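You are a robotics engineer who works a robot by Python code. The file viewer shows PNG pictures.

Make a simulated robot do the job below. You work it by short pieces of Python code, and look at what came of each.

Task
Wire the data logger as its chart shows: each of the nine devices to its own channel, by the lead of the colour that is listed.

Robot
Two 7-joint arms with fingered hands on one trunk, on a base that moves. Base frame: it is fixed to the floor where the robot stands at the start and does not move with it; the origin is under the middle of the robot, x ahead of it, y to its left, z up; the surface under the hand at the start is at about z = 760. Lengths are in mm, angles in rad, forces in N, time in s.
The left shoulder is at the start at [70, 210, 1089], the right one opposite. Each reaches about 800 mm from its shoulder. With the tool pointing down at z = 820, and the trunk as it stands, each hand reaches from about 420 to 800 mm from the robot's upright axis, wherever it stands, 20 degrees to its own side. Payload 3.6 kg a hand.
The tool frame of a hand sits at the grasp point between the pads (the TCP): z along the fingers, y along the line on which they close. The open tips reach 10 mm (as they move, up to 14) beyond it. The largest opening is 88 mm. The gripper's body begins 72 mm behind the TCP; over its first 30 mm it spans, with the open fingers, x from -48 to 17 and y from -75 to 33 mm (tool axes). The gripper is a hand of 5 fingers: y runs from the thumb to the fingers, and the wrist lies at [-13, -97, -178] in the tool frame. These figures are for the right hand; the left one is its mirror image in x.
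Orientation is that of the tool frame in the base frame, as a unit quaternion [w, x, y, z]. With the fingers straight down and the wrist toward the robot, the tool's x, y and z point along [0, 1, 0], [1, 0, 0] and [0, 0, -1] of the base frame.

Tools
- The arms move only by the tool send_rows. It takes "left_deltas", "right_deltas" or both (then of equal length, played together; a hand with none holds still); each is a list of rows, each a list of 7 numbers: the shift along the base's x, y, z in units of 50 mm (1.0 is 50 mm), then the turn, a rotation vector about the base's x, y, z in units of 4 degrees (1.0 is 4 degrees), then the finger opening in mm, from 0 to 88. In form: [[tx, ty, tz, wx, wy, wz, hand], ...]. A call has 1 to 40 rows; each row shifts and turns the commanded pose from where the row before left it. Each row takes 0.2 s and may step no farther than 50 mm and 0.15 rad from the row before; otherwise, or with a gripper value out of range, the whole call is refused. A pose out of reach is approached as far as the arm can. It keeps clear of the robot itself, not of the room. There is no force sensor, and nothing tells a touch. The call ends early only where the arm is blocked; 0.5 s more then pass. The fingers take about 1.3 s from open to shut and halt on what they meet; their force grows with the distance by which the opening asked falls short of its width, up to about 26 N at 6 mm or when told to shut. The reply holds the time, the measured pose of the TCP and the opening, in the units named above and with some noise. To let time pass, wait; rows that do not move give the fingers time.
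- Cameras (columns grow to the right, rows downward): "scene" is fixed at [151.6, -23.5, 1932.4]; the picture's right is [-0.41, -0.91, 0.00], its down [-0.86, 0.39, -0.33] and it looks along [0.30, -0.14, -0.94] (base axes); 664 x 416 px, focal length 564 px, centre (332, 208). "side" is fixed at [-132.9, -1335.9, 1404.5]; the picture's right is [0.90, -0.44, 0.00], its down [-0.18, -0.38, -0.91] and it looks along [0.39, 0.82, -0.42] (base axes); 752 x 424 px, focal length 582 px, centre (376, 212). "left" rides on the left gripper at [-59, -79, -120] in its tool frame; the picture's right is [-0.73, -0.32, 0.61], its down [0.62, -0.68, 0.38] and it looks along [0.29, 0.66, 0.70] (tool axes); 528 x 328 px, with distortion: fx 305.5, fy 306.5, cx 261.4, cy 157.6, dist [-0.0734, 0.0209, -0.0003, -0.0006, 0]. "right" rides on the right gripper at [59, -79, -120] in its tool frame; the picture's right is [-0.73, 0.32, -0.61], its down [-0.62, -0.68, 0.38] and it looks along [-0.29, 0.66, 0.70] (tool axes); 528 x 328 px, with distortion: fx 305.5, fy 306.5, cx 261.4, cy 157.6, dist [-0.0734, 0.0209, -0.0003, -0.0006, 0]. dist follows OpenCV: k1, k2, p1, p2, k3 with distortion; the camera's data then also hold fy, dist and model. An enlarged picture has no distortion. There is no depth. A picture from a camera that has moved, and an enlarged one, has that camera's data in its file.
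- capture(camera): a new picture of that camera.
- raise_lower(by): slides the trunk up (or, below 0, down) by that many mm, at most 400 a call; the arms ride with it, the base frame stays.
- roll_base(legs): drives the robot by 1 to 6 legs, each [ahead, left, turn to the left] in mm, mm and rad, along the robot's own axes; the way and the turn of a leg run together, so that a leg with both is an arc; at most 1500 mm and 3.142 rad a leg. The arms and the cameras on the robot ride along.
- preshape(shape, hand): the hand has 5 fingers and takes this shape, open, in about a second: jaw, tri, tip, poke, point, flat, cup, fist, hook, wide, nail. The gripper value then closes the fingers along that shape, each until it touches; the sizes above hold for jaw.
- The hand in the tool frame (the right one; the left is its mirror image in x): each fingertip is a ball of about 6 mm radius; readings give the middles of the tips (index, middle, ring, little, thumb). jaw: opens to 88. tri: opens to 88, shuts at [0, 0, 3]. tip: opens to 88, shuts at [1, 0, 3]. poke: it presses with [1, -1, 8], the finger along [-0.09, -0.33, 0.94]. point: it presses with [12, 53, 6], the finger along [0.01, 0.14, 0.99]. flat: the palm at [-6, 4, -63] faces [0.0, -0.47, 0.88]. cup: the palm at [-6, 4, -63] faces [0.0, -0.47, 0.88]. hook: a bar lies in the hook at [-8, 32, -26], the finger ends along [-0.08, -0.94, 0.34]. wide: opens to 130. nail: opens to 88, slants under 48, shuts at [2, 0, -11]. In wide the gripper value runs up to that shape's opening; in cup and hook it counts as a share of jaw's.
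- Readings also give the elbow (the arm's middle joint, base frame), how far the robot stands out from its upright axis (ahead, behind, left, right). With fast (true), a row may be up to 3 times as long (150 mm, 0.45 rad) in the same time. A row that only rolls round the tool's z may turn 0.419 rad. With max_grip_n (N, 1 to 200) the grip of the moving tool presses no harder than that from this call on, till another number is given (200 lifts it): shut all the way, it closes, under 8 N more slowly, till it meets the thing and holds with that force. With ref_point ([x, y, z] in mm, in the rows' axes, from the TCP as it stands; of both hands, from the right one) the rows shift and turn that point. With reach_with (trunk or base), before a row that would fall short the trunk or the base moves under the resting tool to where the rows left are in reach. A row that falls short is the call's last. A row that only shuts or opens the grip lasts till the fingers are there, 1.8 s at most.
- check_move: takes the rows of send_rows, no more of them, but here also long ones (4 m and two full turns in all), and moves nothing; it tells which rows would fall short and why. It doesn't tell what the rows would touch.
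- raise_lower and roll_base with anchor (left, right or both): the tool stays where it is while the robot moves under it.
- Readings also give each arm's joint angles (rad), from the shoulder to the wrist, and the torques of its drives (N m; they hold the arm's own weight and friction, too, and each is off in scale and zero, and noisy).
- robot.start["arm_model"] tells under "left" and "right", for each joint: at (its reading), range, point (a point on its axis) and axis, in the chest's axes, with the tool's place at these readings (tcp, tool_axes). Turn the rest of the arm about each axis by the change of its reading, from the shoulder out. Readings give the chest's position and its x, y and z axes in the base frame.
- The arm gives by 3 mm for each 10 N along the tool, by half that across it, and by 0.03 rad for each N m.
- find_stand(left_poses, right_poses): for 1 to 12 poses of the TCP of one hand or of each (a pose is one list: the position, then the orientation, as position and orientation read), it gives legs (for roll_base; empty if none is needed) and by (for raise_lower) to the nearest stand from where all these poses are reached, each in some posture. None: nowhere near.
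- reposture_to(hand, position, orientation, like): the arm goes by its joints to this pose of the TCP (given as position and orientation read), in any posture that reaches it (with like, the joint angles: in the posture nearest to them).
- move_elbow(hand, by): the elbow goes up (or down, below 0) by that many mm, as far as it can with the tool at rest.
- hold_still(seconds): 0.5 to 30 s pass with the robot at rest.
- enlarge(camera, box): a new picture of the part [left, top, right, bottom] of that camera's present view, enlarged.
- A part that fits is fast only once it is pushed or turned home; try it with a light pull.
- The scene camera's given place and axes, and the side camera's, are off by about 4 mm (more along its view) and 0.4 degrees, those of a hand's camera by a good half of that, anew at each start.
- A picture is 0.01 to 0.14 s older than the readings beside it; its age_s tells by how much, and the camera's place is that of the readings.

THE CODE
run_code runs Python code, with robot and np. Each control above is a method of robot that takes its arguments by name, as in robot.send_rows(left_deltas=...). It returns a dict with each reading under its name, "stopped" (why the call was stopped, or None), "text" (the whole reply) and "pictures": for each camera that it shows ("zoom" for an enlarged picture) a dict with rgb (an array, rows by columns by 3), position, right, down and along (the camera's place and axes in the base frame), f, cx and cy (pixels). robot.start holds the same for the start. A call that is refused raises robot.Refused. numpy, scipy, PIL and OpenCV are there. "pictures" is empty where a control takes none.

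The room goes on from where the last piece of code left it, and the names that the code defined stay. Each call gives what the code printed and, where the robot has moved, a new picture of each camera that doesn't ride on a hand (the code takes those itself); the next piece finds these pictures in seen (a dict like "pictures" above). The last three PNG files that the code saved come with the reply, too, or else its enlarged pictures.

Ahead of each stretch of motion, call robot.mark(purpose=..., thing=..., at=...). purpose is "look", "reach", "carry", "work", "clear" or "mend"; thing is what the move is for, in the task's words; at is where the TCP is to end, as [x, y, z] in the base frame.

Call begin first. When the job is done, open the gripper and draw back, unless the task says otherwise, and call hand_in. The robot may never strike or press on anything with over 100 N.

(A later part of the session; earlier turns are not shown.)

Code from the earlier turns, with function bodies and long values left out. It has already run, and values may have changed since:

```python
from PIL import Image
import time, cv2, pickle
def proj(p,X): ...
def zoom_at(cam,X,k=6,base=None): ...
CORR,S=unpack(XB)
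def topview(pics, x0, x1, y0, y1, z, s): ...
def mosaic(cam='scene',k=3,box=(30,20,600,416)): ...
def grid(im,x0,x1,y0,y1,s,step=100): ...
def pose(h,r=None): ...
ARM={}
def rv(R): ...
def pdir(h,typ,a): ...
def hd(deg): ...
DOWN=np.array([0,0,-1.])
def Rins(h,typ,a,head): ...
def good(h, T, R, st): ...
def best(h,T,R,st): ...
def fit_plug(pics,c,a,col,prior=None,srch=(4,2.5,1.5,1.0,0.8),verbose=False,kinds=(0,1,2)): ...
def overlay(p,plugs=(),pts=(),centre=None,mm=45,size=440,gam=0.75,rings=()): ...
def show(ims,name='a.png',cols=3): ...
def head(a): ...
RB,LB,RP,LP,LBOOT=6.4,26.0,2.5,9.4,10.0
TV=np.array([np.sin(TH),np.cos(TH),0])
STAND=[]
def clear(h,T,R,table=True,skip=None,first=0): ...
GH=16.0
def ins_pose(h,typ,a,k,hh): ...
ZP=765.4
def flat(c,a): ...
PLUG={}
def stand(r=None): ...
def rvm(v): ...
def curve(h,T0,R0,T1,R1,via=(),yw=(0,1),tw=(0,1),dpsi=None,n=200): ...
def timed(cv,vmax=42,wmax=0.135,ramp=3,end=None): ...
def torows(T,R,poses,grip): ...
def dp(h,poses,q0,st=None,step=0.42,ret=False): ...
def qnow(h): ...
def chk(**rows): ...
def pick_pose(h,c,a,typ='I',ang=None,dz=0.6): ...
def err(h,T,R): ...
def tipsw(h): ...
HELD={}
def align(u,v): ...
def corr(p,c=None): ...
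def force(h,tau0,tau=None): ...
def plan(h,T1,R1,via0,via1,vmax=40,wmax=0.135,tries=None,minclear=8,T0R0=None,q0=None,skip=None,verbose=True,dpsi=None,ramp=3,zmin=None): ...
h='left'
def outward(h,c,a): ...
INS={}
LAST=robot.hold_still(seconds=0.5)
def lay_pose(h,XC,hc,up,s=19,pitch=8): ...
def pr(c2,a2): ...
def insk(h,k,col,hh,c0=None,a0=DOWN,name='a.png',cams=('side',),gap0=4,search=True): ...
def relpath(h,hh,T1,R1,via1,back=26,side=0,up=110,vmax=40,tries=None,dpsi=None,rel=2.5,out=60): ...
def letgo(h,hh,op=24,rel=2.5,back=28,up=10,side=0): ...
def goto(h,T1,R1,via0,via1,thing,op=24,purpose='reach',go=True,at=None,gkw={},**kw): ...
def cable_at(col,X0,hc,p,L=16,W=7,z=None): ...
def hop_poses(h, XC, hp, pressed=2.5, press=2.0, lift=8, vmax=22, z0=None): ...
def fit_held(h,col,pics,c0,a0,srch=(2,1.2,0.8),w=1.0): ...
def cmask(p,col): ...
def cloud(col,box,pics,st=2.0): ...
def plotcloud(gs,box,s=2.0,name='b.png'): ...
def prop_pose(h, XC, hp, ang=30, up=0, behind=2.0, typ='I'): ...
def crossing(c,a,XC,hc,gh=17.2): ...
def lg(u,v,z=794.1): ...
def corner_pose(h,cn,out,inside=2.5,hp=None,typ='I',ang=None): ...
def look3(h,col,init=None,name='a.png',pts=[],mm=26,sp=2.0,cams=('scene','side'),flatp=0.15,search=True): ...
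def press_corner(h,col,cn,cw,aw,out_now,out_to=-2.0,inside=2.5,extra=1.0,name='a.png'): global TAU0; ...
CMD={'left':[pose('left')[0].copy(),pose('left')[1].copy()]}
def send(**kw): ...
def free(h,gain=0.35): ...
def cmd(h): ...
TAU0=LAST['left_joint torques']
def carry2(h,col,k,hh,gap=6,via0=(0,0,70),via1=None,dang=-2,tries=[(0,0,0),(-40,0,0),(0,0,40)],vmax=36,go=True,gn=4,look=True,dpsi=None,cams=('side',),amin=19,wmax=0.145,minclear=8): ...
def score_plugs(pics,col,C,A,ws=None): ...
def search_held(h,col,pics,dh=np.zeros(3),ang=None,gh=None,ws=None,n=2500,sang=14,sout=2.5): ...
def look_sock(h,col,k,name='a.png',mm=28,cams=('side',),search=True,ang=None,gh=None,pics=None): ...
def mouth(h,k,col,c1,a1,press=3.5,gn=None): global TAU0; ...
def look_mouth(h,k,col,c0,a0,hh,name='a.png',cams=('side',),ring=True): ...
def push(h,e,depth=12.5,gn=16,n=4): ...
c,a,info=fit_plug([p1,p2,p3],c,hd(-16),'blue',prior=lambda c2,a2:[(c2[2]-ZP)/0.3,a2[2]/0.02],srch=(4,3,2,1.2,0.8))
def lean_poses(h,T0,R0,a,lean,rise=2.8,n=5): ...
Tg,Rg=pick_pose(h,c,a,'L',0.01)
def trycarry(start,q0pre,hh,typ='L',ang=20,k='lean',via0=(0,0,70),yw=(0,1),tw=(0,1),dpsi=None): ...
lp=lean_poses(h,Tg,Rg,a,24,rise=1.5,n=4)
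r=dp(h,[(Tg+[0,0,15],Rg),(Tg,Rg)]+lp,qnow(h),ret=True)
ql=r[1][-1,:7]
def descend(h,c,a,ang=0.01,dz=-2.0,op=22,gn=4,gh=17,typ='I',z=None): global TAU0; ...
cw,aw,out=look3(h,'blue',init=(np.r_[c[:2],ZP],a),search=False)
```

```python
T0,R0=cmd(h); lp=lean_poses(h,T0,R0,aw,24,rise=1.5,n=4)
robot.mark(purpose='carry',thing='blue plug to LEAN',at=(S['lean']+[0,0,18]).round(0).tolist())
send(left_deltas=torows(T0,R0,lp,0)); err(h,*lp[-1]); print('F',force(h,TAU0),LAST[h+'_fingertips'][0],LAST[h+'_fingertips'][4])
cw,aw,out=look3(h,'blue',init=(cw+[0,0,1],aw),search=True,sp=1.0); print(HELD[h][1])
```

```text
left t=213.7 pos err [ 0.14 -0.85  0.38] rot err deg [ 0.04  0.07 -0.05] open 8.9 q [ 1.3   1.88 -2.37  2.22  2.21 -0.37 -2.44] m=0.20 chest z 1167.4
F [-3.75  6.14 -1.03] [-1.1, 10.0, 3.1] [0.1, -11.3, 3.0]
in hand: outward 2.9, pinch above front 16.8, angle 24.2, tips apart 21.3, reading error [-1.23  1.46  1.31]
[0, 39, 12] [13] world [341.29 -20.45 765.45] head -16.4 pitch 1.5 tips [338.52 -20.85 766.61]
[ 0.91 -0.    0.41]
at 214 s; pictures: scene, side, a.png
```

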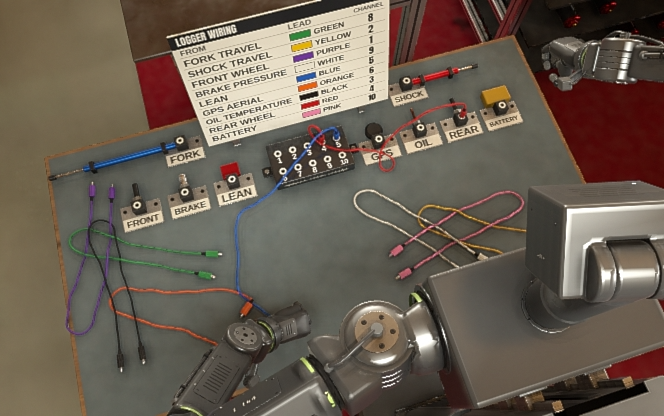

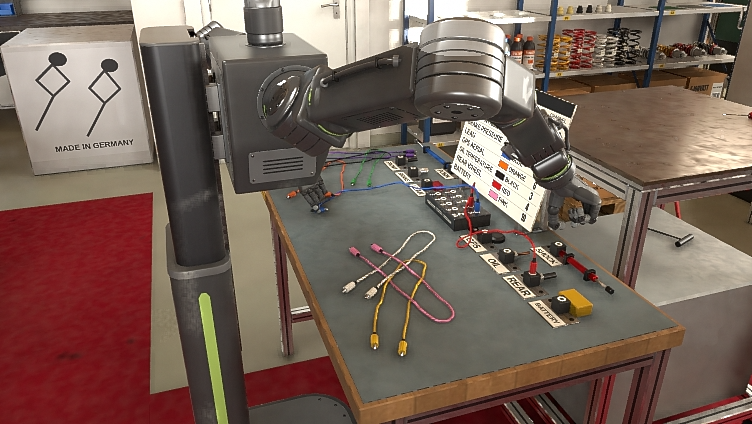

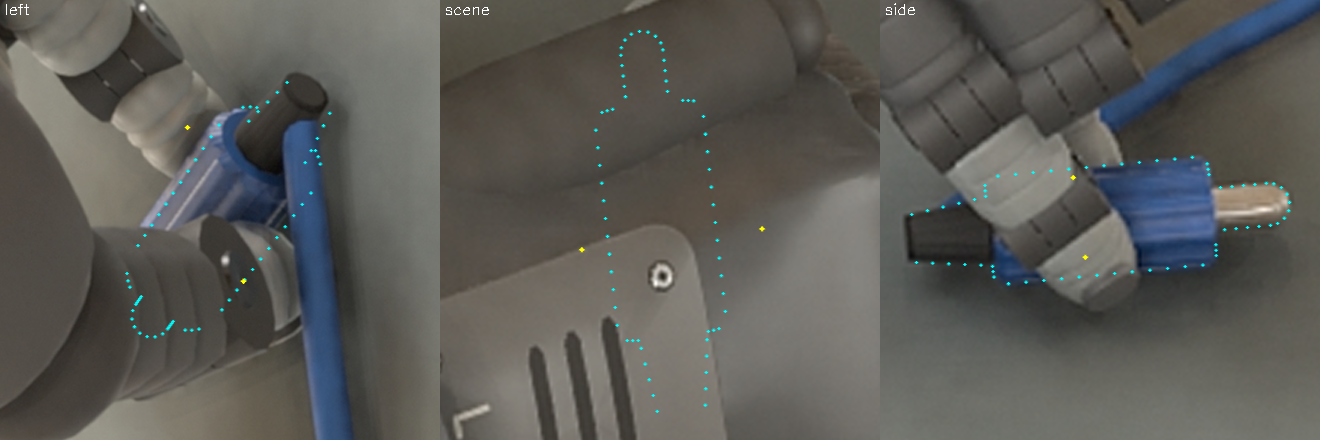

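```python
def nominal(h,ang,gh,out,typ):
    f=np.array(LAST[h+'_fingertips']); m=(f[0]+f[4])/2; p,dd=pdir(h,typ,ang); HELD[h]=(m+p*(gh-LB/2)+dd*out,p)
nominal(h,24,16.5,1.0,'L')
def over(h,k,hh,gap,typ=None):
    typ=typ or ('I' if np.sign(HELD[h][1][0])==np.sign(pdir(h,'I',10)[0][0]) else 'L')
    R=Rins(h,typ,25,hh); R=align(R@HELD[h][1],DOWN)@R
    return S[k]+[0,0,gap+LP+LB/2]-R@HELD[h][0],R
r=carry2(h,'blue','lean',-55,via0=(0,0,70),dang=-5,amin=12,gn=3.5,cams=('side','scene'),tries=[(0,0,0),(0,0,40)])
if isinstance(r,tuple): c1,a1=r
```

```text
left rows 25 dp (0.25, 5.11) clear (26.9, 'dev', 27, 22) (0, 0, 0) (0.15, 1)
every row is in reach end clear (9.4, 'dev', 7)
left t=219.4 pos err [-0.49 -0.14  2.8 ] rot err deg [-0.05  0.13 -0.24] open 7.7 q [-0.18  0.89 -0.16  1.61  2.72 -0.03 -0.51] m=0.14 chest z 1165.8
reading - commanded [-0.49 -0.14  2.8 ] [-0.05  0.13 -0.24]
[-1.1, 10.0, 3.1] [0.1, -9.6, 3.5]
in hand: outward 5.0, pinch above front 17.3, angle 9.8, tips apart 19.6, reading error [-1.95  0.61  1.63]
search [11.9  2.7 15.6  3.  -0.6] ring (array([2.42, 0.7 ]), 0.26) [19, 27] tip - socket [-2.58  0.93  9.01] tilt 9.3 [-0.11  0.12 -0.99] skew -1.3
at 220 s; pictures: scene, side, a.png
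```

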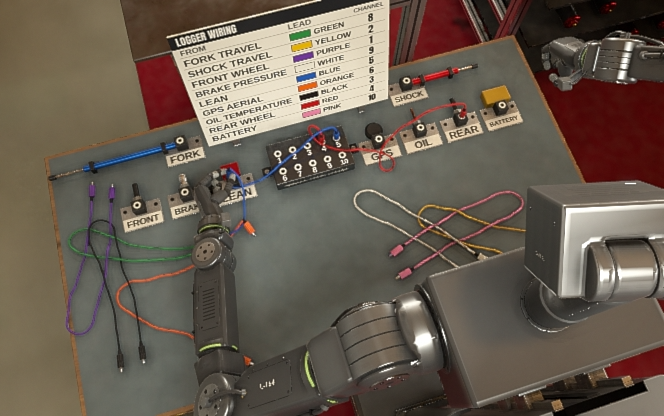

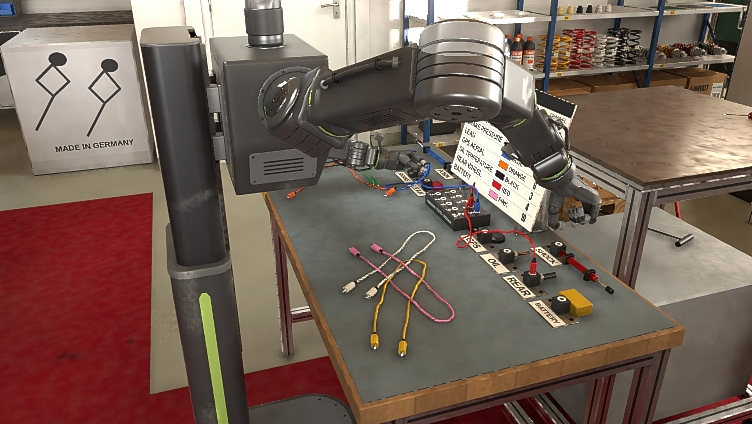

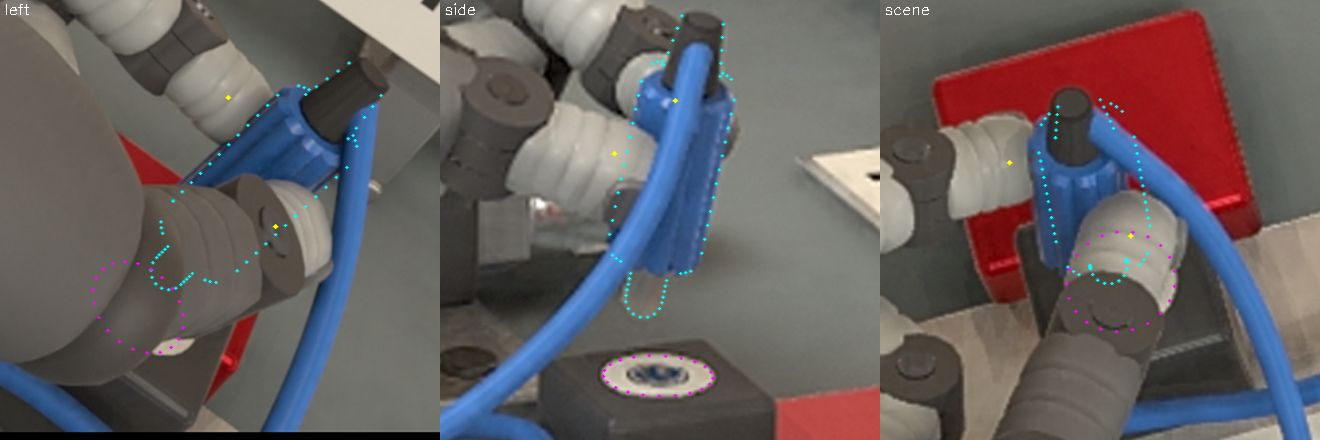

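```python
pics=INS['pics']; vs=c1-corr(pics[1])['position']; vs/=np.linalg.norm(vs)
best_=None
for s_ in (1.5,3,4.5):
    c3,a3,info=fit_plug(pics[1:],c1+vs*s_,a1,'blue',prior=lambda c2,a2:list((a2-a1)/0.1),srch=(2,1.5,1.2,0.8)); print(c3,a3,info,'tip',c3+a3*(LB/2+LP)-S['lean'])
    if best_ is None or sum(info)>best_[0]: best_=(sum(info),c3,a3)
_,c3,a3=best_; outward(h,c3,a3); print(np.mean(tipsw(h),0),CMD[h][0]-pose(h)[0],LAST['time'])
show([overlay(p,[(c3,a3)],pts=tipsw(h),mm=26,centre=c3+a3*5,rings=[S['lean']],size=480) for p in pics],'a.png')
```

```text
[672.06 -13.62 816.3 ] [-0.09  0.15 -0.98] [30, 19] tip [-1.07  3.82  6.58]
[672.03 -13.67 816.36] [-0.09  0.15 -0.98] [30, 19] tip [-1.11  3.73  6.63]
[672.1  -13.63 816.4 ] [-0.09  0.15 -0.98] [30, 22] tip [-0.97  3.83  6.68]
plug outward of tips 2.5, pinch above front 18.5, tips apart 19.6
[670.73 -12.78 822.2 ] [ 0.32  0.09 -1.82] 219.4
at 220 s; pictures: a.png
```

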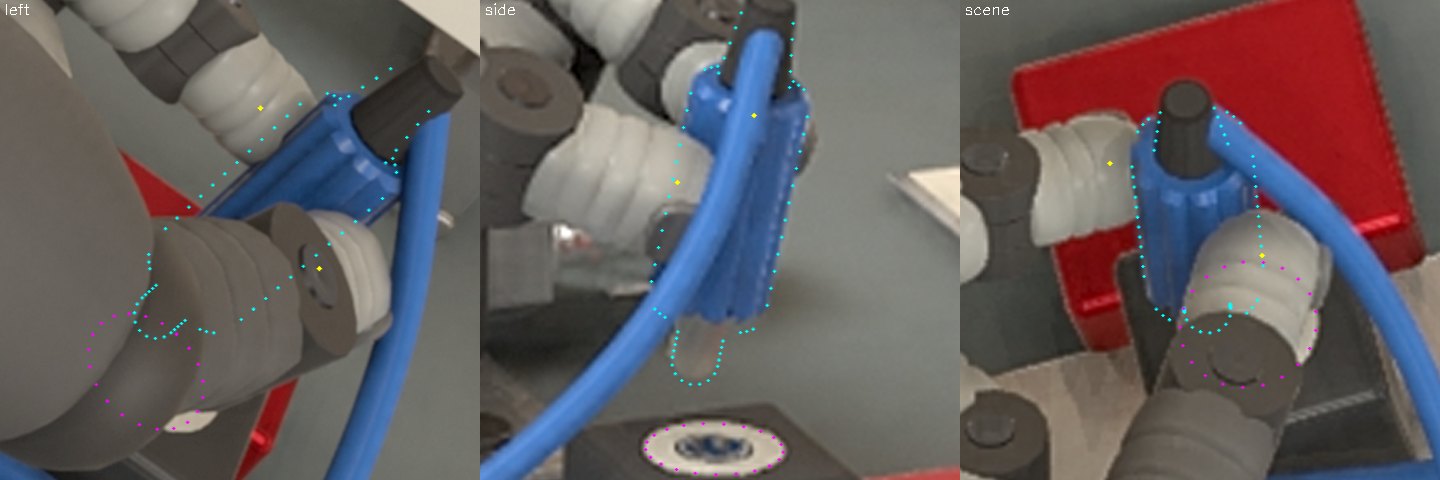

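```python
def mouth(h,k,col,c1,a1,hh,press=3.3,gn=None,gh=17.5,upright=True,ky=0.5):
    global TAU0
    T0,R0=pose(h); TAU0=LAST[h+'_joint torques']; ctr=c1+a1*(LB/2+LP-2.5); e=S[k]+[0,0,2.5]-ctr; d=hd(hh); y=np.cross([0,0,1],d)
    n=np.linalg.norm(e[:2]); ds=([np.r_[e[:2]*0.55,min(0,(e[2]+2)*0.3)]] if n>5 else [])+[np.r_[e[:2]*0.9,min(0,(e[2]+2)*0.75)],np.r_[e[:2],min(e[2]+0.3,-0.5)],np.r_[e[:2],e[2]-press*0.8]]
    L=gh+LP-1.5; u=(d*(a1@d)+y*(a1@y)*ky)*L; nu=np.linalg.norm(u)
    if upright and nu>1.2:
        ds+=[np.r_[e[:2],e[2]-press]+u*s+[0,0,z] for s,z in ([(0.2,0),(0.6,-0.1),(1,-0.6),(1,-1.6)] if nu>3.5 else [(0.4,0),(1,-0.5),(1,-1.6)])]
    else: ds+=[np.r_[e[:2],e[2]-press-1.4]+u]
    robot.mark(purpose='work',thing='%s plug into socket %s'%(col,k),at=(S[k]+[0,0,18]).round(0).tolist())
    send(**{h+'_deltas':torows(T0,R0,[(T0+x,R0) for x in ds],0)},**({'max_grip_n':gn} if gn else {})); print('moved',ds[-1],'F',force(h,TAU0),LAST[h+'_fingertips'][0],LAST[h+'_fingertips'][4])
def look_fixed(h,k,col,hh,gap0=7,name='a.png',a0=DOWN,cams=('side','scene'),pics=None):
    X=S[k]+[0,0,14]; pics=pics or [zoom_at(cm,X,8 if cm=='side' else 6) for cm in cams]+[zoom_at(h,X,3)]; nf=len(cams); rs=np.random.default_rng(0); n=2000
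    mu=np.array([0,0,gap0,a0[0],a0[1]]); sd=np.array([1.0,1.0,2.2,0.09,0.09]); Xs=mu+rs.normal(size=(n,5))*sd
    for it in range(4):
        A=np.c_[Xs[:,3:5],-np.sqrt(1-np.minimum(0.9,(Xs[:,3:5]**2).sum(1)))]; C=S[k]+np.c_[Xs[:,:2],0*Xs[:,0]]-A*(Xs[:,2:3]+LB/2)
        sc=score_plugs(pics[:nf],col,C,A)-0.25*(((Xs-mu)/sd)**2).sum(1); top=np.argsort(-sc)[:25]; c,a=C[top[0]].copy(),A[top[0]].copy(); Xs=Xs[top[rs.integers(0,25,n)]]+rs.normal(size=(n,5))*sd*0.35*0.55**it
    ci,ai=c.copy(),a.copy()
    def pr(c2,a2):
        t=c2+a2*((S[k][2]-1-c2[2])/a2[2]); return list((t-S[k])[:2]/1.5)+list((a2-ai)/0.12)
    c2,a2,info=fit_plug(pics[:nf],c,a,col,prior=pr,srch=(2,1.5,1.2,0.8)); d=hd(hh); y=np.cross([0,0,1],d); F=c2+a2*LB/2-S[k]; tp=c2+a2*(LB/2+LP-2.5)-S[k]
    print(info,'gap %.1f'%F[2],'tip off (d,left) %.1f %.1f'%(tp@d,tp@y),'lean (d,left) deg',np.degrees([-a2@d,-a2@y]).round(1)); outward(h,c2,a2); INS.update(gap=F[2],c=c2,a=a2,pics=pics)
    show([overlay(p,[(c2,a2)],pts=tipsw(h),centre=X,mm=28,rings=[S[k]],size=460) for p in pics],name); return c2,a2
hh=-55; d=hd(hh); y=np.cross([0,0,1],d)
mouth(h,'lean','blue',c3,a3,hh)
c2,a2=look_fixed(h,'lean','blue',hh)
```

```text
moved [ -1.61   0.35 -11.54] F [-4.64  2.17 -1.78] [-1.1, 10.0, 3.1] [-1.1, -10.1, 3.6]
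[39, 23] gap 6.6 tip off (d,left) 0.3 -0.5 lean (d,left) deg [2.6 0.3]
plug outward of tips 2.1, pinch above front 14.9, tips apart 20.1
at 222 s; pictures: scene, side, a.png
```

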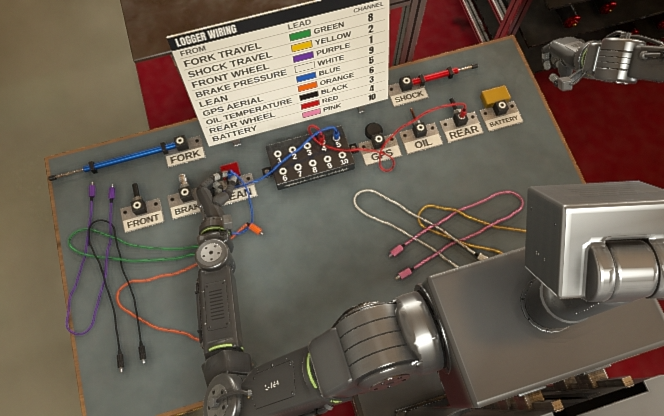

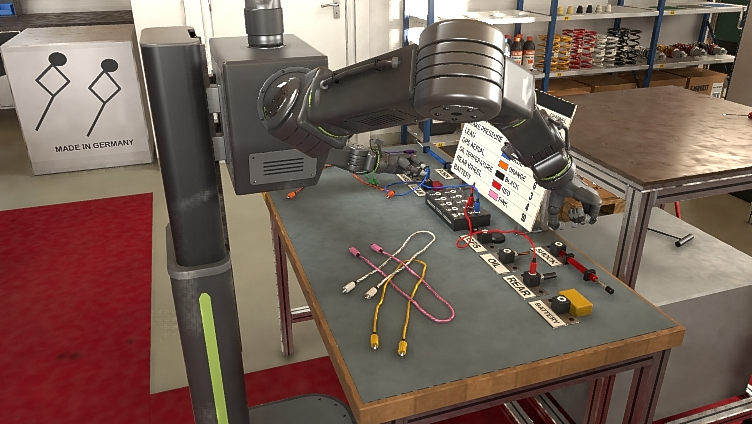

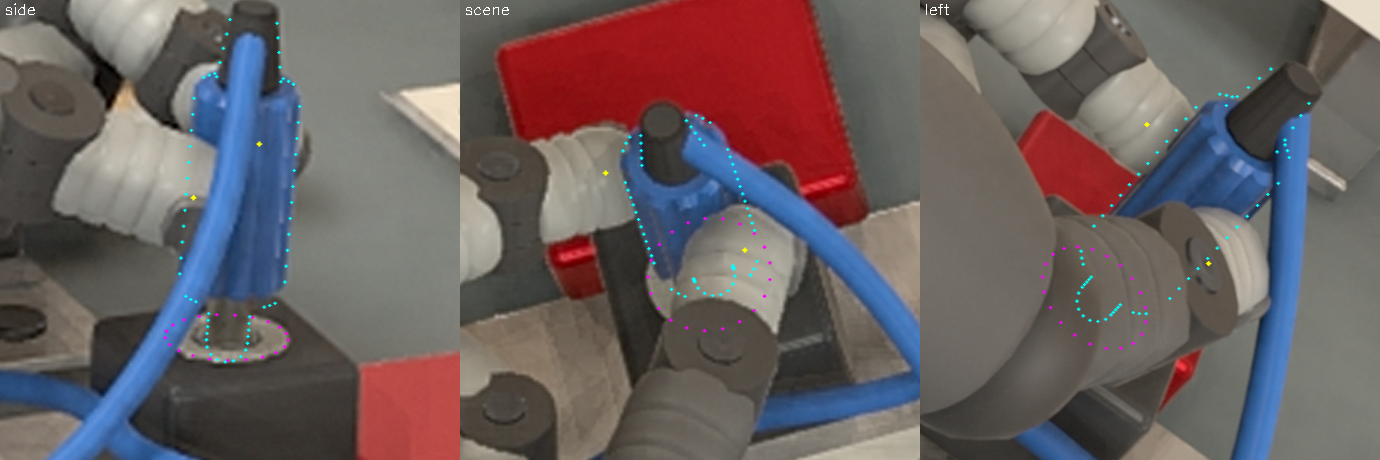

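```python
def push(h,e=(0,0,0),depth=12.0,gn=13,thumb=2.8):
    T0,R0=pose(h); e=np.array(e,float); th=-R0[:,1]*[1,1,0]*thumb
    ds=[e*w+th*t+[0,0,-depth*s] for w,t,s in zip((0.7,1,1,1,1),(0,0.25,0.6,0.9,1),(0.1,0.42,0.72,0.92,1.0))]
    send(**{h+'_deltas':torows(T0,R0,[(T0+x,R0) for x in ds],0)},max_grip_n=gn); print('F',force(h,TAU0),LAST[h+'_fingertips'][0],LAST[h+'_fingertips'][4],'reading - commanded',pose(h)[0]-CMD[h][0])
push(h,-d*0.5,11.5,gn=12,thumb=2.0)
c2,a2=look_fixed(h,'lean','blue',hh,gap0=2)
```

```text
F [-9.08  0.46 -7.57] [-0.8, 10.3, 3.9] [-2.5, -7.9, 2.4] reading - commanded [1.72 0.89 2.56]
[28, 29] gap 1.6 tip off (d,left) 0.6 -0.3 lean (d,left) deg [-0.5 -1.3]
plug outward of tips 2.8, pinch above front 11.7, tips apart 18.3
at 223 s; pictures: scene, side, a.png
```

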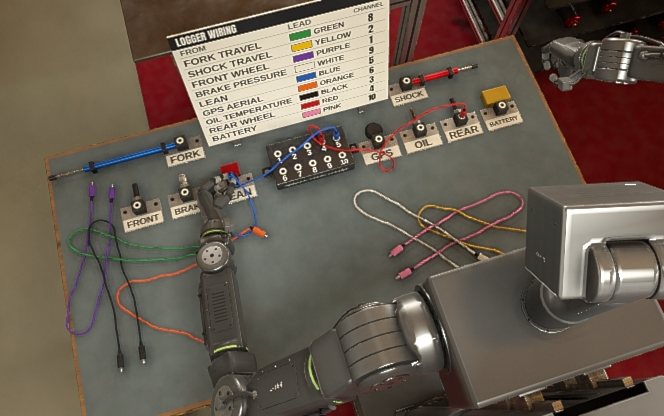

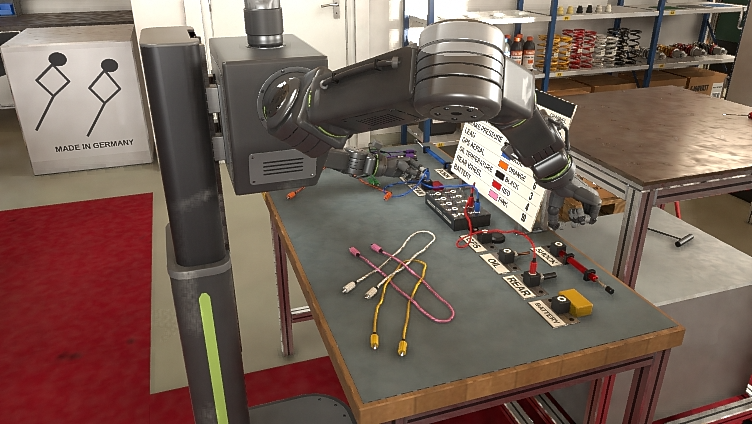

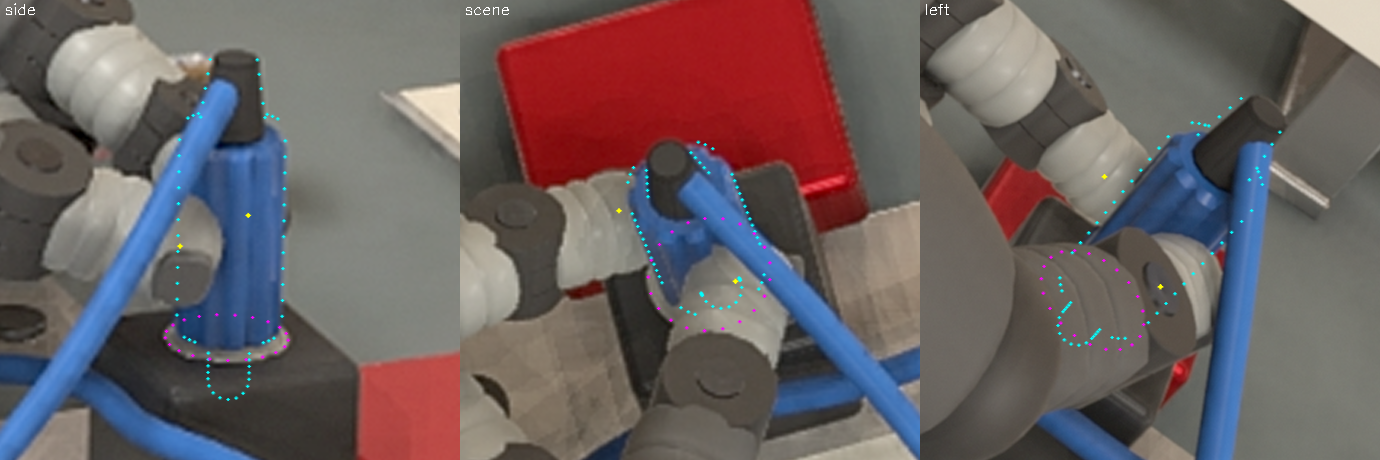

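```python
T0,R0=pose(h); ds=[np.array([0,0,-2.2]),np.array([0,0,-4.0])-y*0.3]
send(left_deltas=torows(T0,R0,[(T0+x,R0) for x in ds],0),max_grip_n=13); print('F',force(h,TAU0),LAST[h+'_fingertips'][0],LAST[h+'_fingertips'][4],pose(h)[0]-CMD[h][0])
c2,a2=look_fixed(h,'lean','blue',hh,gap0=0.5)
```

```text
F [ -7.81  -1.77 -12.55] [-1.6, 9.6, 3.5] [-3.6, -7.5, 1.1] [ 0.56 -0.03  5.86]
[28, 32] gap 0.8 tip off (d,left) 0.6 -0.5 lean (d,left) deg [-1.   0.4]
plug outward of tips 3.0, pinch above front 13.1, tips apart 17.4
at 224 s; pictures: scene, side, a.png
```

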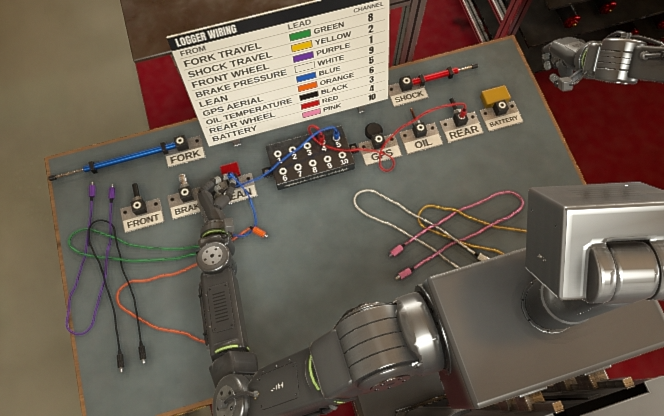

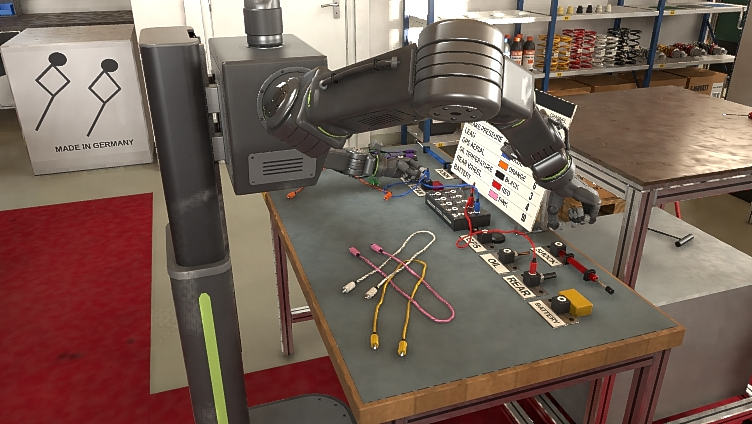

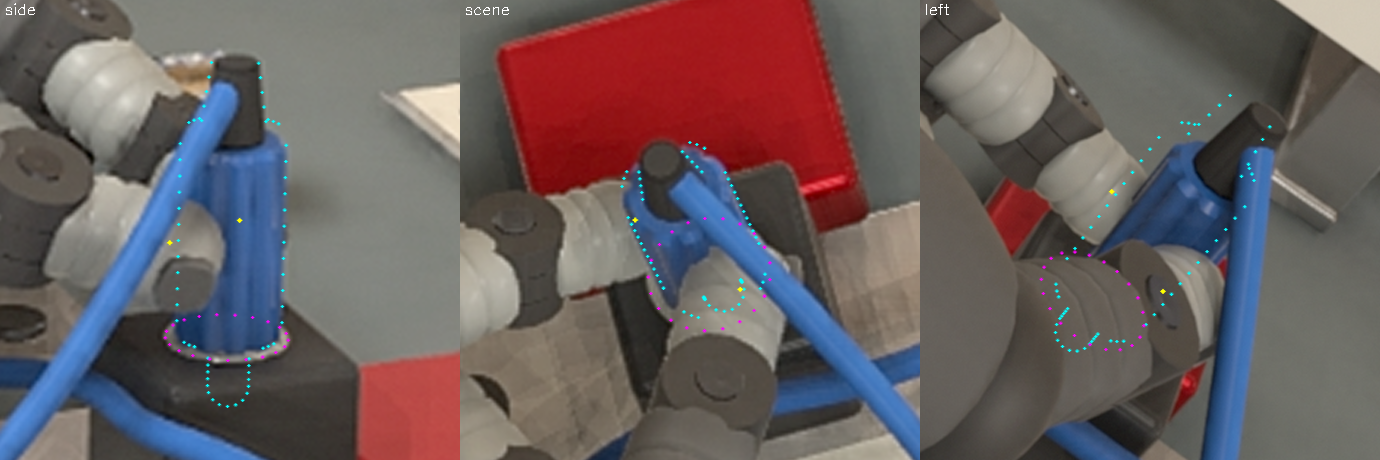

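```python
print(clear(h,*pose(h)))
def seatview(ks,name='a.png',cam='side'):
    ims=[]
    for k in ks:
        X=S[k]+[0,0,18]; p=zoom_at(cam,X,10); q=corr(p); im=overlay(p,[],centre=X,mm=24,size=480); s=q['f']/((X-q['position'])@q['along']); uv=proj(q,X); kk=480/(48*s)
        for z,r in ((0,7.5),(0,6.4),(26,6.4),(36,2.8)):
            for t in np.arange(0,6.28,0.35):
                w=(proj(q,S[k]+[r*np.cos(t),r*np.sin(t),z])-uv)*kk+240; cv2.circle(im,(int(w[0]*8),int(w[1]*8)),7,(255,255,0) if r!=7.5 else (255,0,255),-1,cv2.LINE_AA,3)
        cv2.putText(im,k,(200,14),0,0.5,(255,255,255),1); ims.append(im[:,120:360])
    Image.fromarray(np.hstack(ims)).save(name)
seatview(['4','5','rear','lean'])
```

```text
(4.7, 'dev', 7)
at 224 s; pictures: a.png
```

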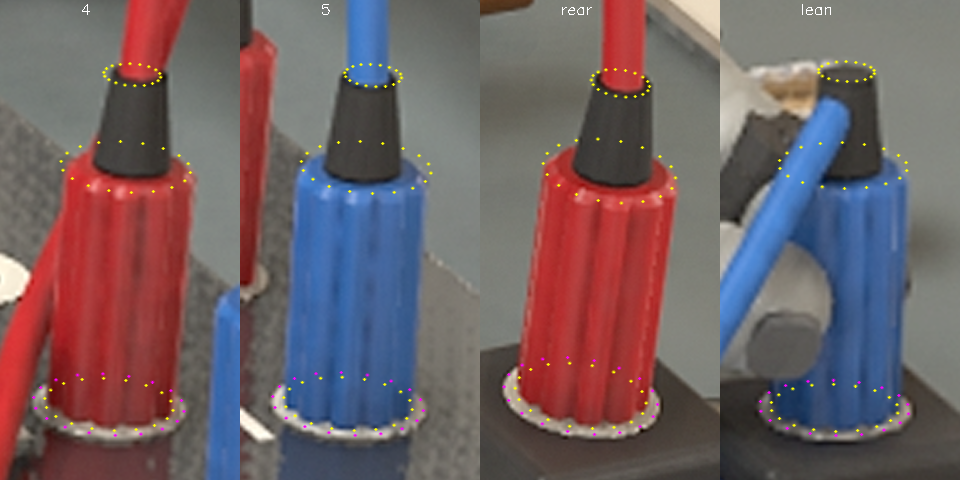

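```python
STAND.append('lean')
ims=[]
for col in ('black','purple','green','white','yellow','pink'):
    for i in (0,1):
        c,a=PLUG[(col,i)]; pp=[zoom_at('scene',c),zoom_at('side',c)]
        c1_,a1_,info=fit_plug(pp,c,a,col,prior=flat,srch=(5,3,2,1.2,0.8)); print(col,i,c1_,round(head(a1_),1),info,'moved',c1_-c)
        if min(info)>20 or (max(info)>35 and np.linalg.norm(c1_-c)<4): PLUG[(col,i)]=(c1_,a1_)
pics=mosaic('scene',3); im=grid(topview(pics,150,900,-750,420,763,1.2),150,900,-750,420,1.2); Image.fromarray(im).save('a.png')
```

```text
black 0 [405.86 327.71 767.25] 166.4 [22, 15] moved [0.95 0.56 2.07]
black 1 [400.31 283.93 767.3 ] 170.1 [33, 12] moved [-1.88  0.27  1.76]
purple 0 [778.76 280.11 766.61] -18.5 [44, 34] moved [-1.16  1.37  0.99]
purple 1 [756.07 241.34 767.12] -20.1 [46, 27] moved [-1.04  1.88  0.7 ]
green 0 [536.96  85.51 766.43] -113.6 [5, 5] moved [-0.36  1.38  0.98]
green 1 [496.69 116.15 766.49] -113.1 [5, 0] moved [-3.57  2.55  0.78]
white 0 [ 290.64 -440.68  766.1 ] -145.7 [26, 51] moved [-1.61  1.17 -0.38]
white 1 [ 260.22 -401.65  766.51] -148.6 [0, 49] moved [0.62 0.77 1.07]
yellow 0 [ 264.23 -621.51  766.58] -122.6 [0, 30] moved [-1.63  0.38  1.41]
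yellow 1 [ 229.29 -582.75  766.57] -116.0 [0, 34] moved [-2.19  0.56  1.25]
pink 0 [ 383.09 -278.22  766.35] 102.3 [40, 28] moved [-0.7  -0.59  0.55]
pink 1 [ 331.04 -271.78  766.3 ] 94.9 [41, 34] moved [-1.65  1.14  0.7 ]
at 224 s; pictures: a.png
```

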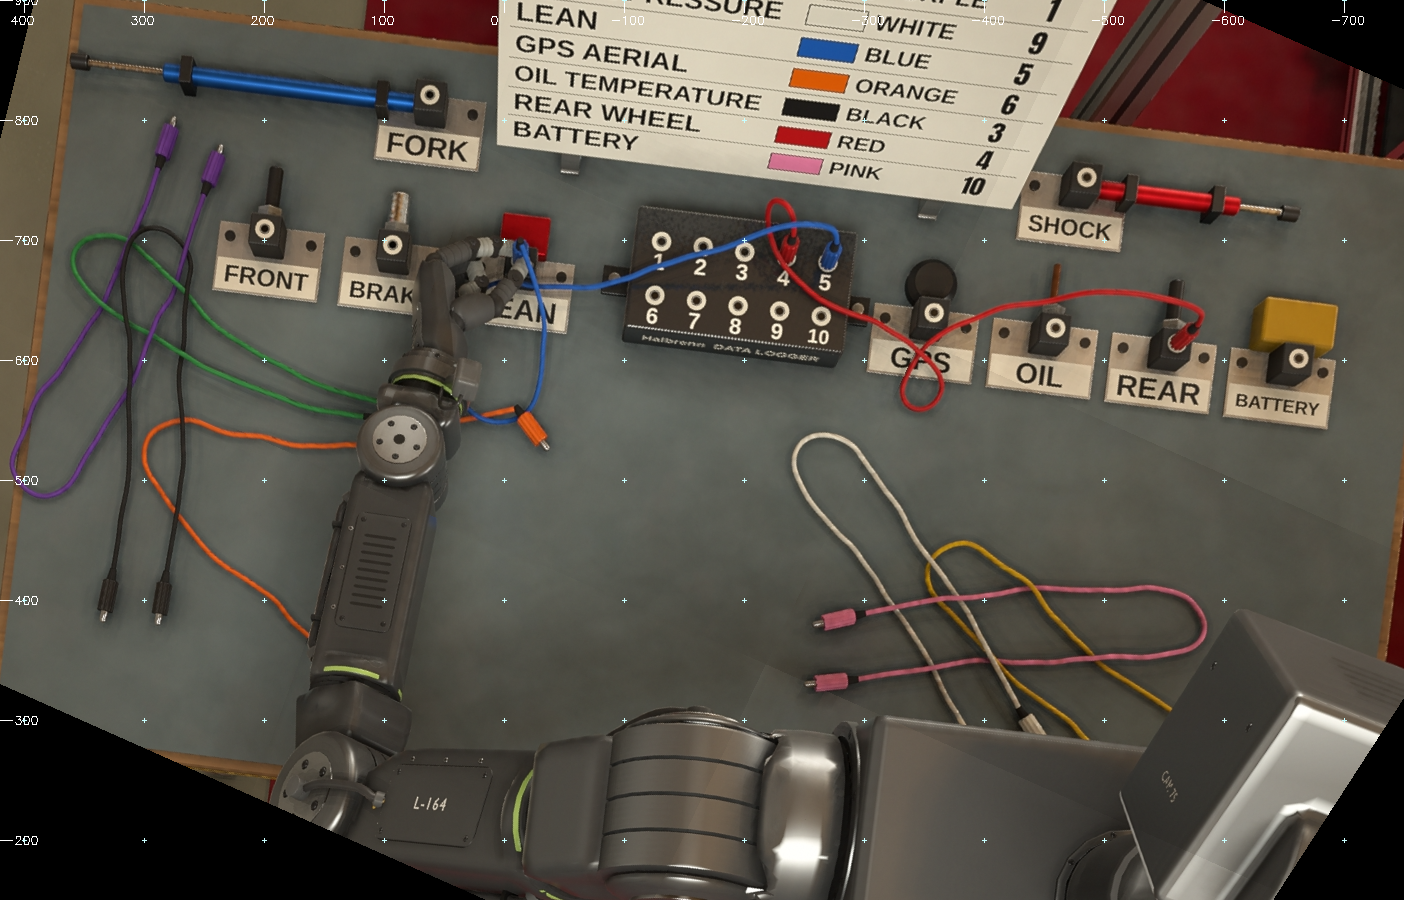

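```python
st=stand()
def stD(D,z): return (st[0]+TV[0]*D,st[1]+TV[1]*D,st[2],z)
def pm(hn,c,a,typ,s2): return min(best(hn,*pick_pose(hn,c,a,typ,ang),s2) for ang in (0.01,32))
def im_(hn,k,s2,typ='I',hs=(-60,-45,-30,-15,0,15,30,45)):
    o=[(best(hn,*ins_pose(hn,typ,24,k,hh),s2),hh) for hh in hs if clear(hn,*ins_pose(hn,typ,24,k,hh))[0]>3]; return max(o) if o else (-2,0)
for D in (0,130,260,390):
    for z in (1130,1210):
        s2=stD(D,z); print('D',D,'z',z)
        for hn in ('left','right'):
            print('  ',hn,'pickI',' '.join('%s%d:%.2f'%(col[:2],i,pm(hn,*PLUG[(col,i)],'I',s2)) for col in ('black','purple','white','yellow','pink') for i in (0,1) if pm(hn,*PLUG[(col,i)],'I',s2)>0.1))
            print('  ',hn,'insI ',' '.join('%s:%.2f@%d'%(k,*im_(hn,k,s2)) for k in ('3','2','1','10','9','8','6','oil','shock','front','batt','brake','fork','gps') if im_(hn,k,s2)[0]>0.1))
```

```text
D 0 z 1130
   left pickI pi0:0.19 pi1:0.22
   left insI  3:0.93@-30 2:0.86@-30 1:0.84@-15 10:0.86@-45 9:0.77@-45 8:0.75@-30 6:0.83@-30 oil:0.89@-45 shock:0.55@0 front:1.14@30 batt:0.27@-45 brake:0.94@15 fork:1.06@15 gps:0.93@-45
   right pickI wh0:0.15 ye1:0.11 pi0:0.10
   right insI  3:0.37@-15 2:0.45@30 1:0.33@15 10:0.83@30 9:0.73@30 8:0.63@30 6:0.41@30 oil:0.92@30 shock:1.02@-15 batt:0.79@0 gps:0.93@30
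D 0 z 1210
   left pickI wh0:0.33 wh1:0.34 pi0:0.17 pi1:0.22
   left insI  3:0.98@-15 2:1.03@-15 1:1.02@-15 10:0.92@-30 9:0.95@-30 8:0.93@-30 6:0.92@-15 oil:0.81@-30 shock:0.42@0 front:1.20@45 batt:0.13@-30 brake:1.08@15 fork:0.69@15 gps:1.00@-30
   right pickI wh0:0.37 wh1:0.30 ye0:0.19 ye1:0.17 pi0:0.28 pi1:0.31
   right insI  3:0.29@-15 2:0.34@15 1:0.20@15 10:0.74@30 9:0.64@30 8:0.54@30 6:0.30@30 oil:0.98@15 shock:0.90@-15 batt:0.99@0 gps:0.95@15
D 130 z 1130
   left pickI pu0:0.50 pu1:0.34
   left insI  3:0.89@-45 2:0.84@-30 1:0.86@-30 10:0.85@-45 9:0.84@-45 8:0.84@-45 6:0.84@-45 oil:0.52@-45 front:0.91@0 brake:0.88@-15 fork:1.15@0 gps:0.81@-45
   right pickI wh0:0.19 ye0:0.16
   right insI  3:0.66@-15 2:0.84@15 1:0.74@15 10:0.82@30 9:0.84@30 8:0.86@30 6:0.82@30 oil:0.85@15 shock:1.05@-15 batt:0.93@-15 gps:0.86@30
D 130 z 1210
   left pickI pu1:0.46 wh0:0.20 wh1:0.27
   left insI  3:1.08@-30 2:1.09@-30 1:1.01@-30 10:0.98@-45 9:0.97@-45 8:0.91@-45 6:0.93@-30 oil:0.41@-30 front:1.12@15 brake:1.01@0 fork:1.13@15 gps:0.72@-30
   right pickI wh0:0.29 wh1:0.29 ye0:0.16 ye1:0.11 pi0:0.23 pi1:0.17
   right insI  3:0.72@-15 2:0.75@15 1:0.65@15 10:1.00@30 9:0.99@30 8:0.91@15 6:0.72@30 oil:0.92@0 shock:1.13@-15 batt:1.01@-30 gps:0.99@15
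D 260 z 1130
   left pickI bl0:0.12 bl1:0.15 pu0:0.25 pu1:0.21
   left insI  3:0.86@-30 2:0.94@-45 1:0.98@-45 10:0.74@-45 9:0.84@-45 8:0.91@-45 6:0.85@-45 front:0.89@-15 brake:0.87@-30 fork:1.04@0 gps:0.42@-45
   right pickI wh0:0.18 wh1:0.11 ye0:0.32 ye1:0.33
   right insI  3:0.61@-15 2:0.93@30 1:0.84@15 10:0.80@30 9:0.85@30 8:0.83@30 6:0.82@30 oil:0.90@0 shock:1.10@-15 front:0.13@30 batt:1.00@-45 brake:0.52@30 fork:0.16@-15 gps:0.86@15
D 260 z 1210
   left pickI bl0:0.20 bl1:0.31 pu0:0.34 pu1:0.29
   left insI  3:0.77@-30 2:0.86@-30 1:0.94@-30 10:0.65@-45 9:0.74@-30 8:0.84@-30 6:1.00@-45 front:0.95@0 brake:0.94@-15 fork:1.09@0 gps:0.30@-30
   right pickI wh0:0.18 wh1:0.25 ye0:0.25 ye1:0.32 pi0:0.17
   right insI  3:0.85@-15 2:1.07@15 1:0.99@15 10:0.93@15 9:0.91@15 8:0.89@15 6:1.00@30 oil:0.99@-15 shock:0.88@-15 batt:1.18@-45 brake:0.41@15 gps:0.97@0
D 390 z 1130
   left pickI bl0:0.23 bl1:0.14 pu0:0.16 pu1:0.13
   left insI  3:0.47@-45 2:0.58@-30 1:0.68@-30 10:0.32@-45 9:0.44@-45 8:0.55@-45 6:0.75@-45 front:0.83@-30 brake:0.90@-45 fork:0.96@0
   right pickI bl0:0.16 bl1:0.30 wh0:0.27 wh1:0.31 ye1:0.30 pi0:0.11
   right insI  3:0.62@-15 2:0.90@15 1:0.86@15 10:0.77@15 9:0.83@15 8:0.77@15 6:0.81@30 oil:0.93@-30 shock:0.59@-15 front:0.60@30 batt:1.09@-60 brake:0.90@30 fork:0.62@-15 gps:0.82@-15
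D 390 z 1210
   left pickI bl0:0.43 bl1:0.36 pu0:0.22 pu1:0.19
   left insI  3:0.37@-30 2:0.49@-30 1:0.59@-30 10:0.20@-30 9:0.33@-45 8:0.45@-45 6:0.66@-45 front:0.91@-15 brake:1.00@-30 fork:0.84@0
   right pickI bl0:0.15 bl1:0.26 wh0:0.20 wh1:0.27 ye1:0.22 pi0:0.33 pi1:0.24
   right insI  3:0.86@-15 2:0.96@0 1:0.99@15 10:0.95@0 9:0.89@0 8:0.88@15 6:0.93@15 oil:1.10@-30 front:0.50@15 batt:0.72@-60 brake:0.81@15 fork:0.50@-15 gps:1.06@-15
at 224 s; pictures: none, as the robot has not moved
```

```python
NF={'left':3,'right':1}
def rebase():
    for hn in ('left','right'):
        T,R=pose(hn); CMD[hn]=[T.copy(),R.copy()]; NF[hn]=1
def free(h,gain=None):
    T,R=pose(h); e=T-CMD[h][0]; w=rv(R@CMD[h][1].T); NF[h]+=1; g=max(0.25,1/NF[h]); print('reading - commanded',e,np.degrees(w))
    CMD[h][0]=CMD[h][0]+e*g; CMD[h][1]=rvm(w*g)@CMD[h][1]
letgo(h,-55,op=23,rel=5,back=32,up=8,side=3)
robot.mark(purpose='reach',thing='black plug',at=[400,284,770])
LAST=robot.raise_lower(by=62); print(LAST['stopped'],pose('left')[0])
LAST=robot.roll_base(legs=[[0,280,0]]); print(LAST['stopped'],stand(),pose('left')[0],pose('right')[0]); rebase()
seatview(['4','5','rear','lean'])
```

```text
None [650.3  16.  866.6]
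None (np.float64(135.7), np.float64(-40.1), np.float64(-0.11505320851632334), np.float64(1226.8)) [680.5 287.7 867.4] [ 583.9 -407.6 1016.7]
at 229 s; pictures: scene, side, a.png
```

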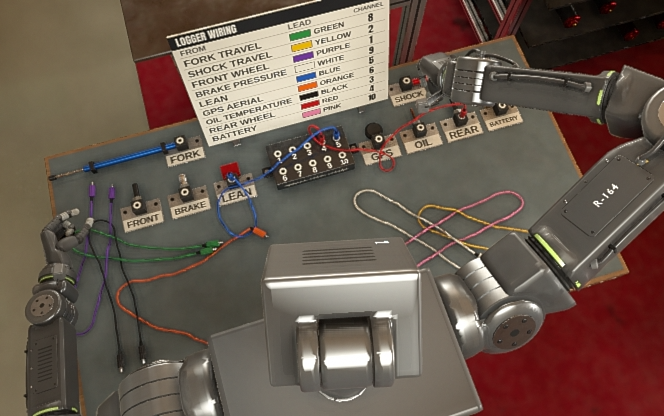

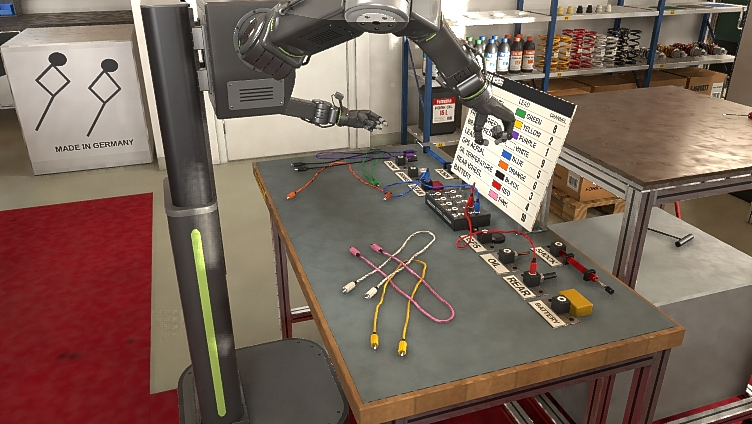

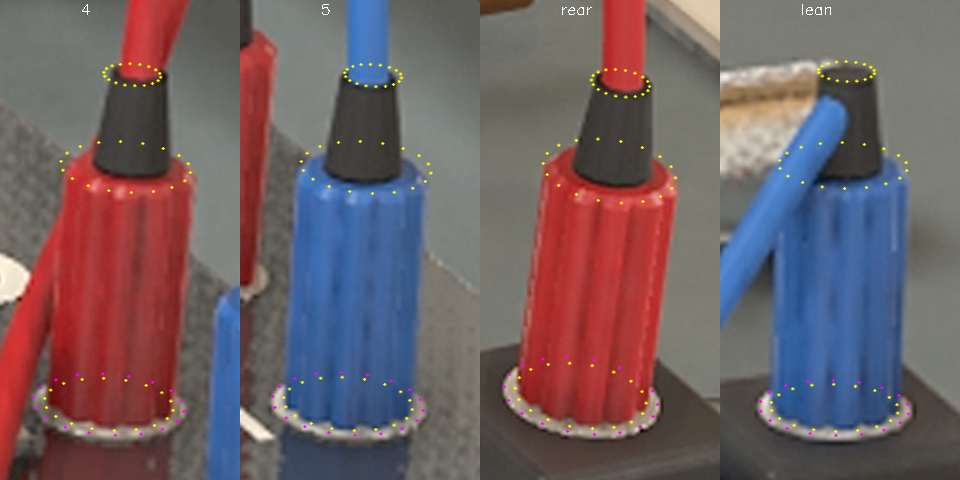

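```python
pics=mosaic('scene',4,box=(40,150,300,400)); im=grid(topview(pics,350,830,-60,420,763,2.2),350,830,-60,420,2.2); Image.fromarray(im).save('a.png')
Xr=np.array([660,-160,810.]); ps_=zoom_at('scene',Xr,4); pd_=zoom_at('side',Xr,6)
box=(540,740,-300,60,760,900); g=cloud('blue',box,[[ps_],[pd_]]); g2=cloud('red',(600,740,-300,-150,794,900),[[ps_],[pd_]]); plotcloud([g],box,s=2.5)
for yy in range(-260,-90,15):
    m_=np.abs(g[:,1]-yy)<1.1; m_&=(g[:,0]>620)&(g[:,0]<715)
    if m_.any(): print(yy,g[m_].min(0),g[m_].max(0))
Image.fromarray(np.hstack([cv2.resize(ps_['rgb'],(677,424)),pd_['rgb']])).save('c.png')
```

```text
-260 [ 662. -260.  792.] [ 672. -260.  848.]
-245 [ 632. -246.  824.] [ 682. -244.  866.]
-230 [ 670. -230.  786.] [ 698. -230.  852.]
-215 [ 668. -216.  764.] [ 706. -214.  848.]
-200 [ 666. -200.  840.] [ 670. -200.  842.]
-185 [ 664. -186.  832.] [ 666. -184.  836.]
-170 [ 634. -170.  826.] [ 664. -170.  894.]
-155 [ 626. -156.  822.] [ 662. -154.  898.]
-140 [ 624. -140.  816.] [ 660. -140.  898.]
-125 [ 656. -126.  810.] [ 658. -124.  814.]
-110 [ 652. -110.  804.] [ 656. -110.  806.]
-95 [628. -96. 798.] [652. -94. 846.]
at 229 s; pictures: a.png, b.png, c.png
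```

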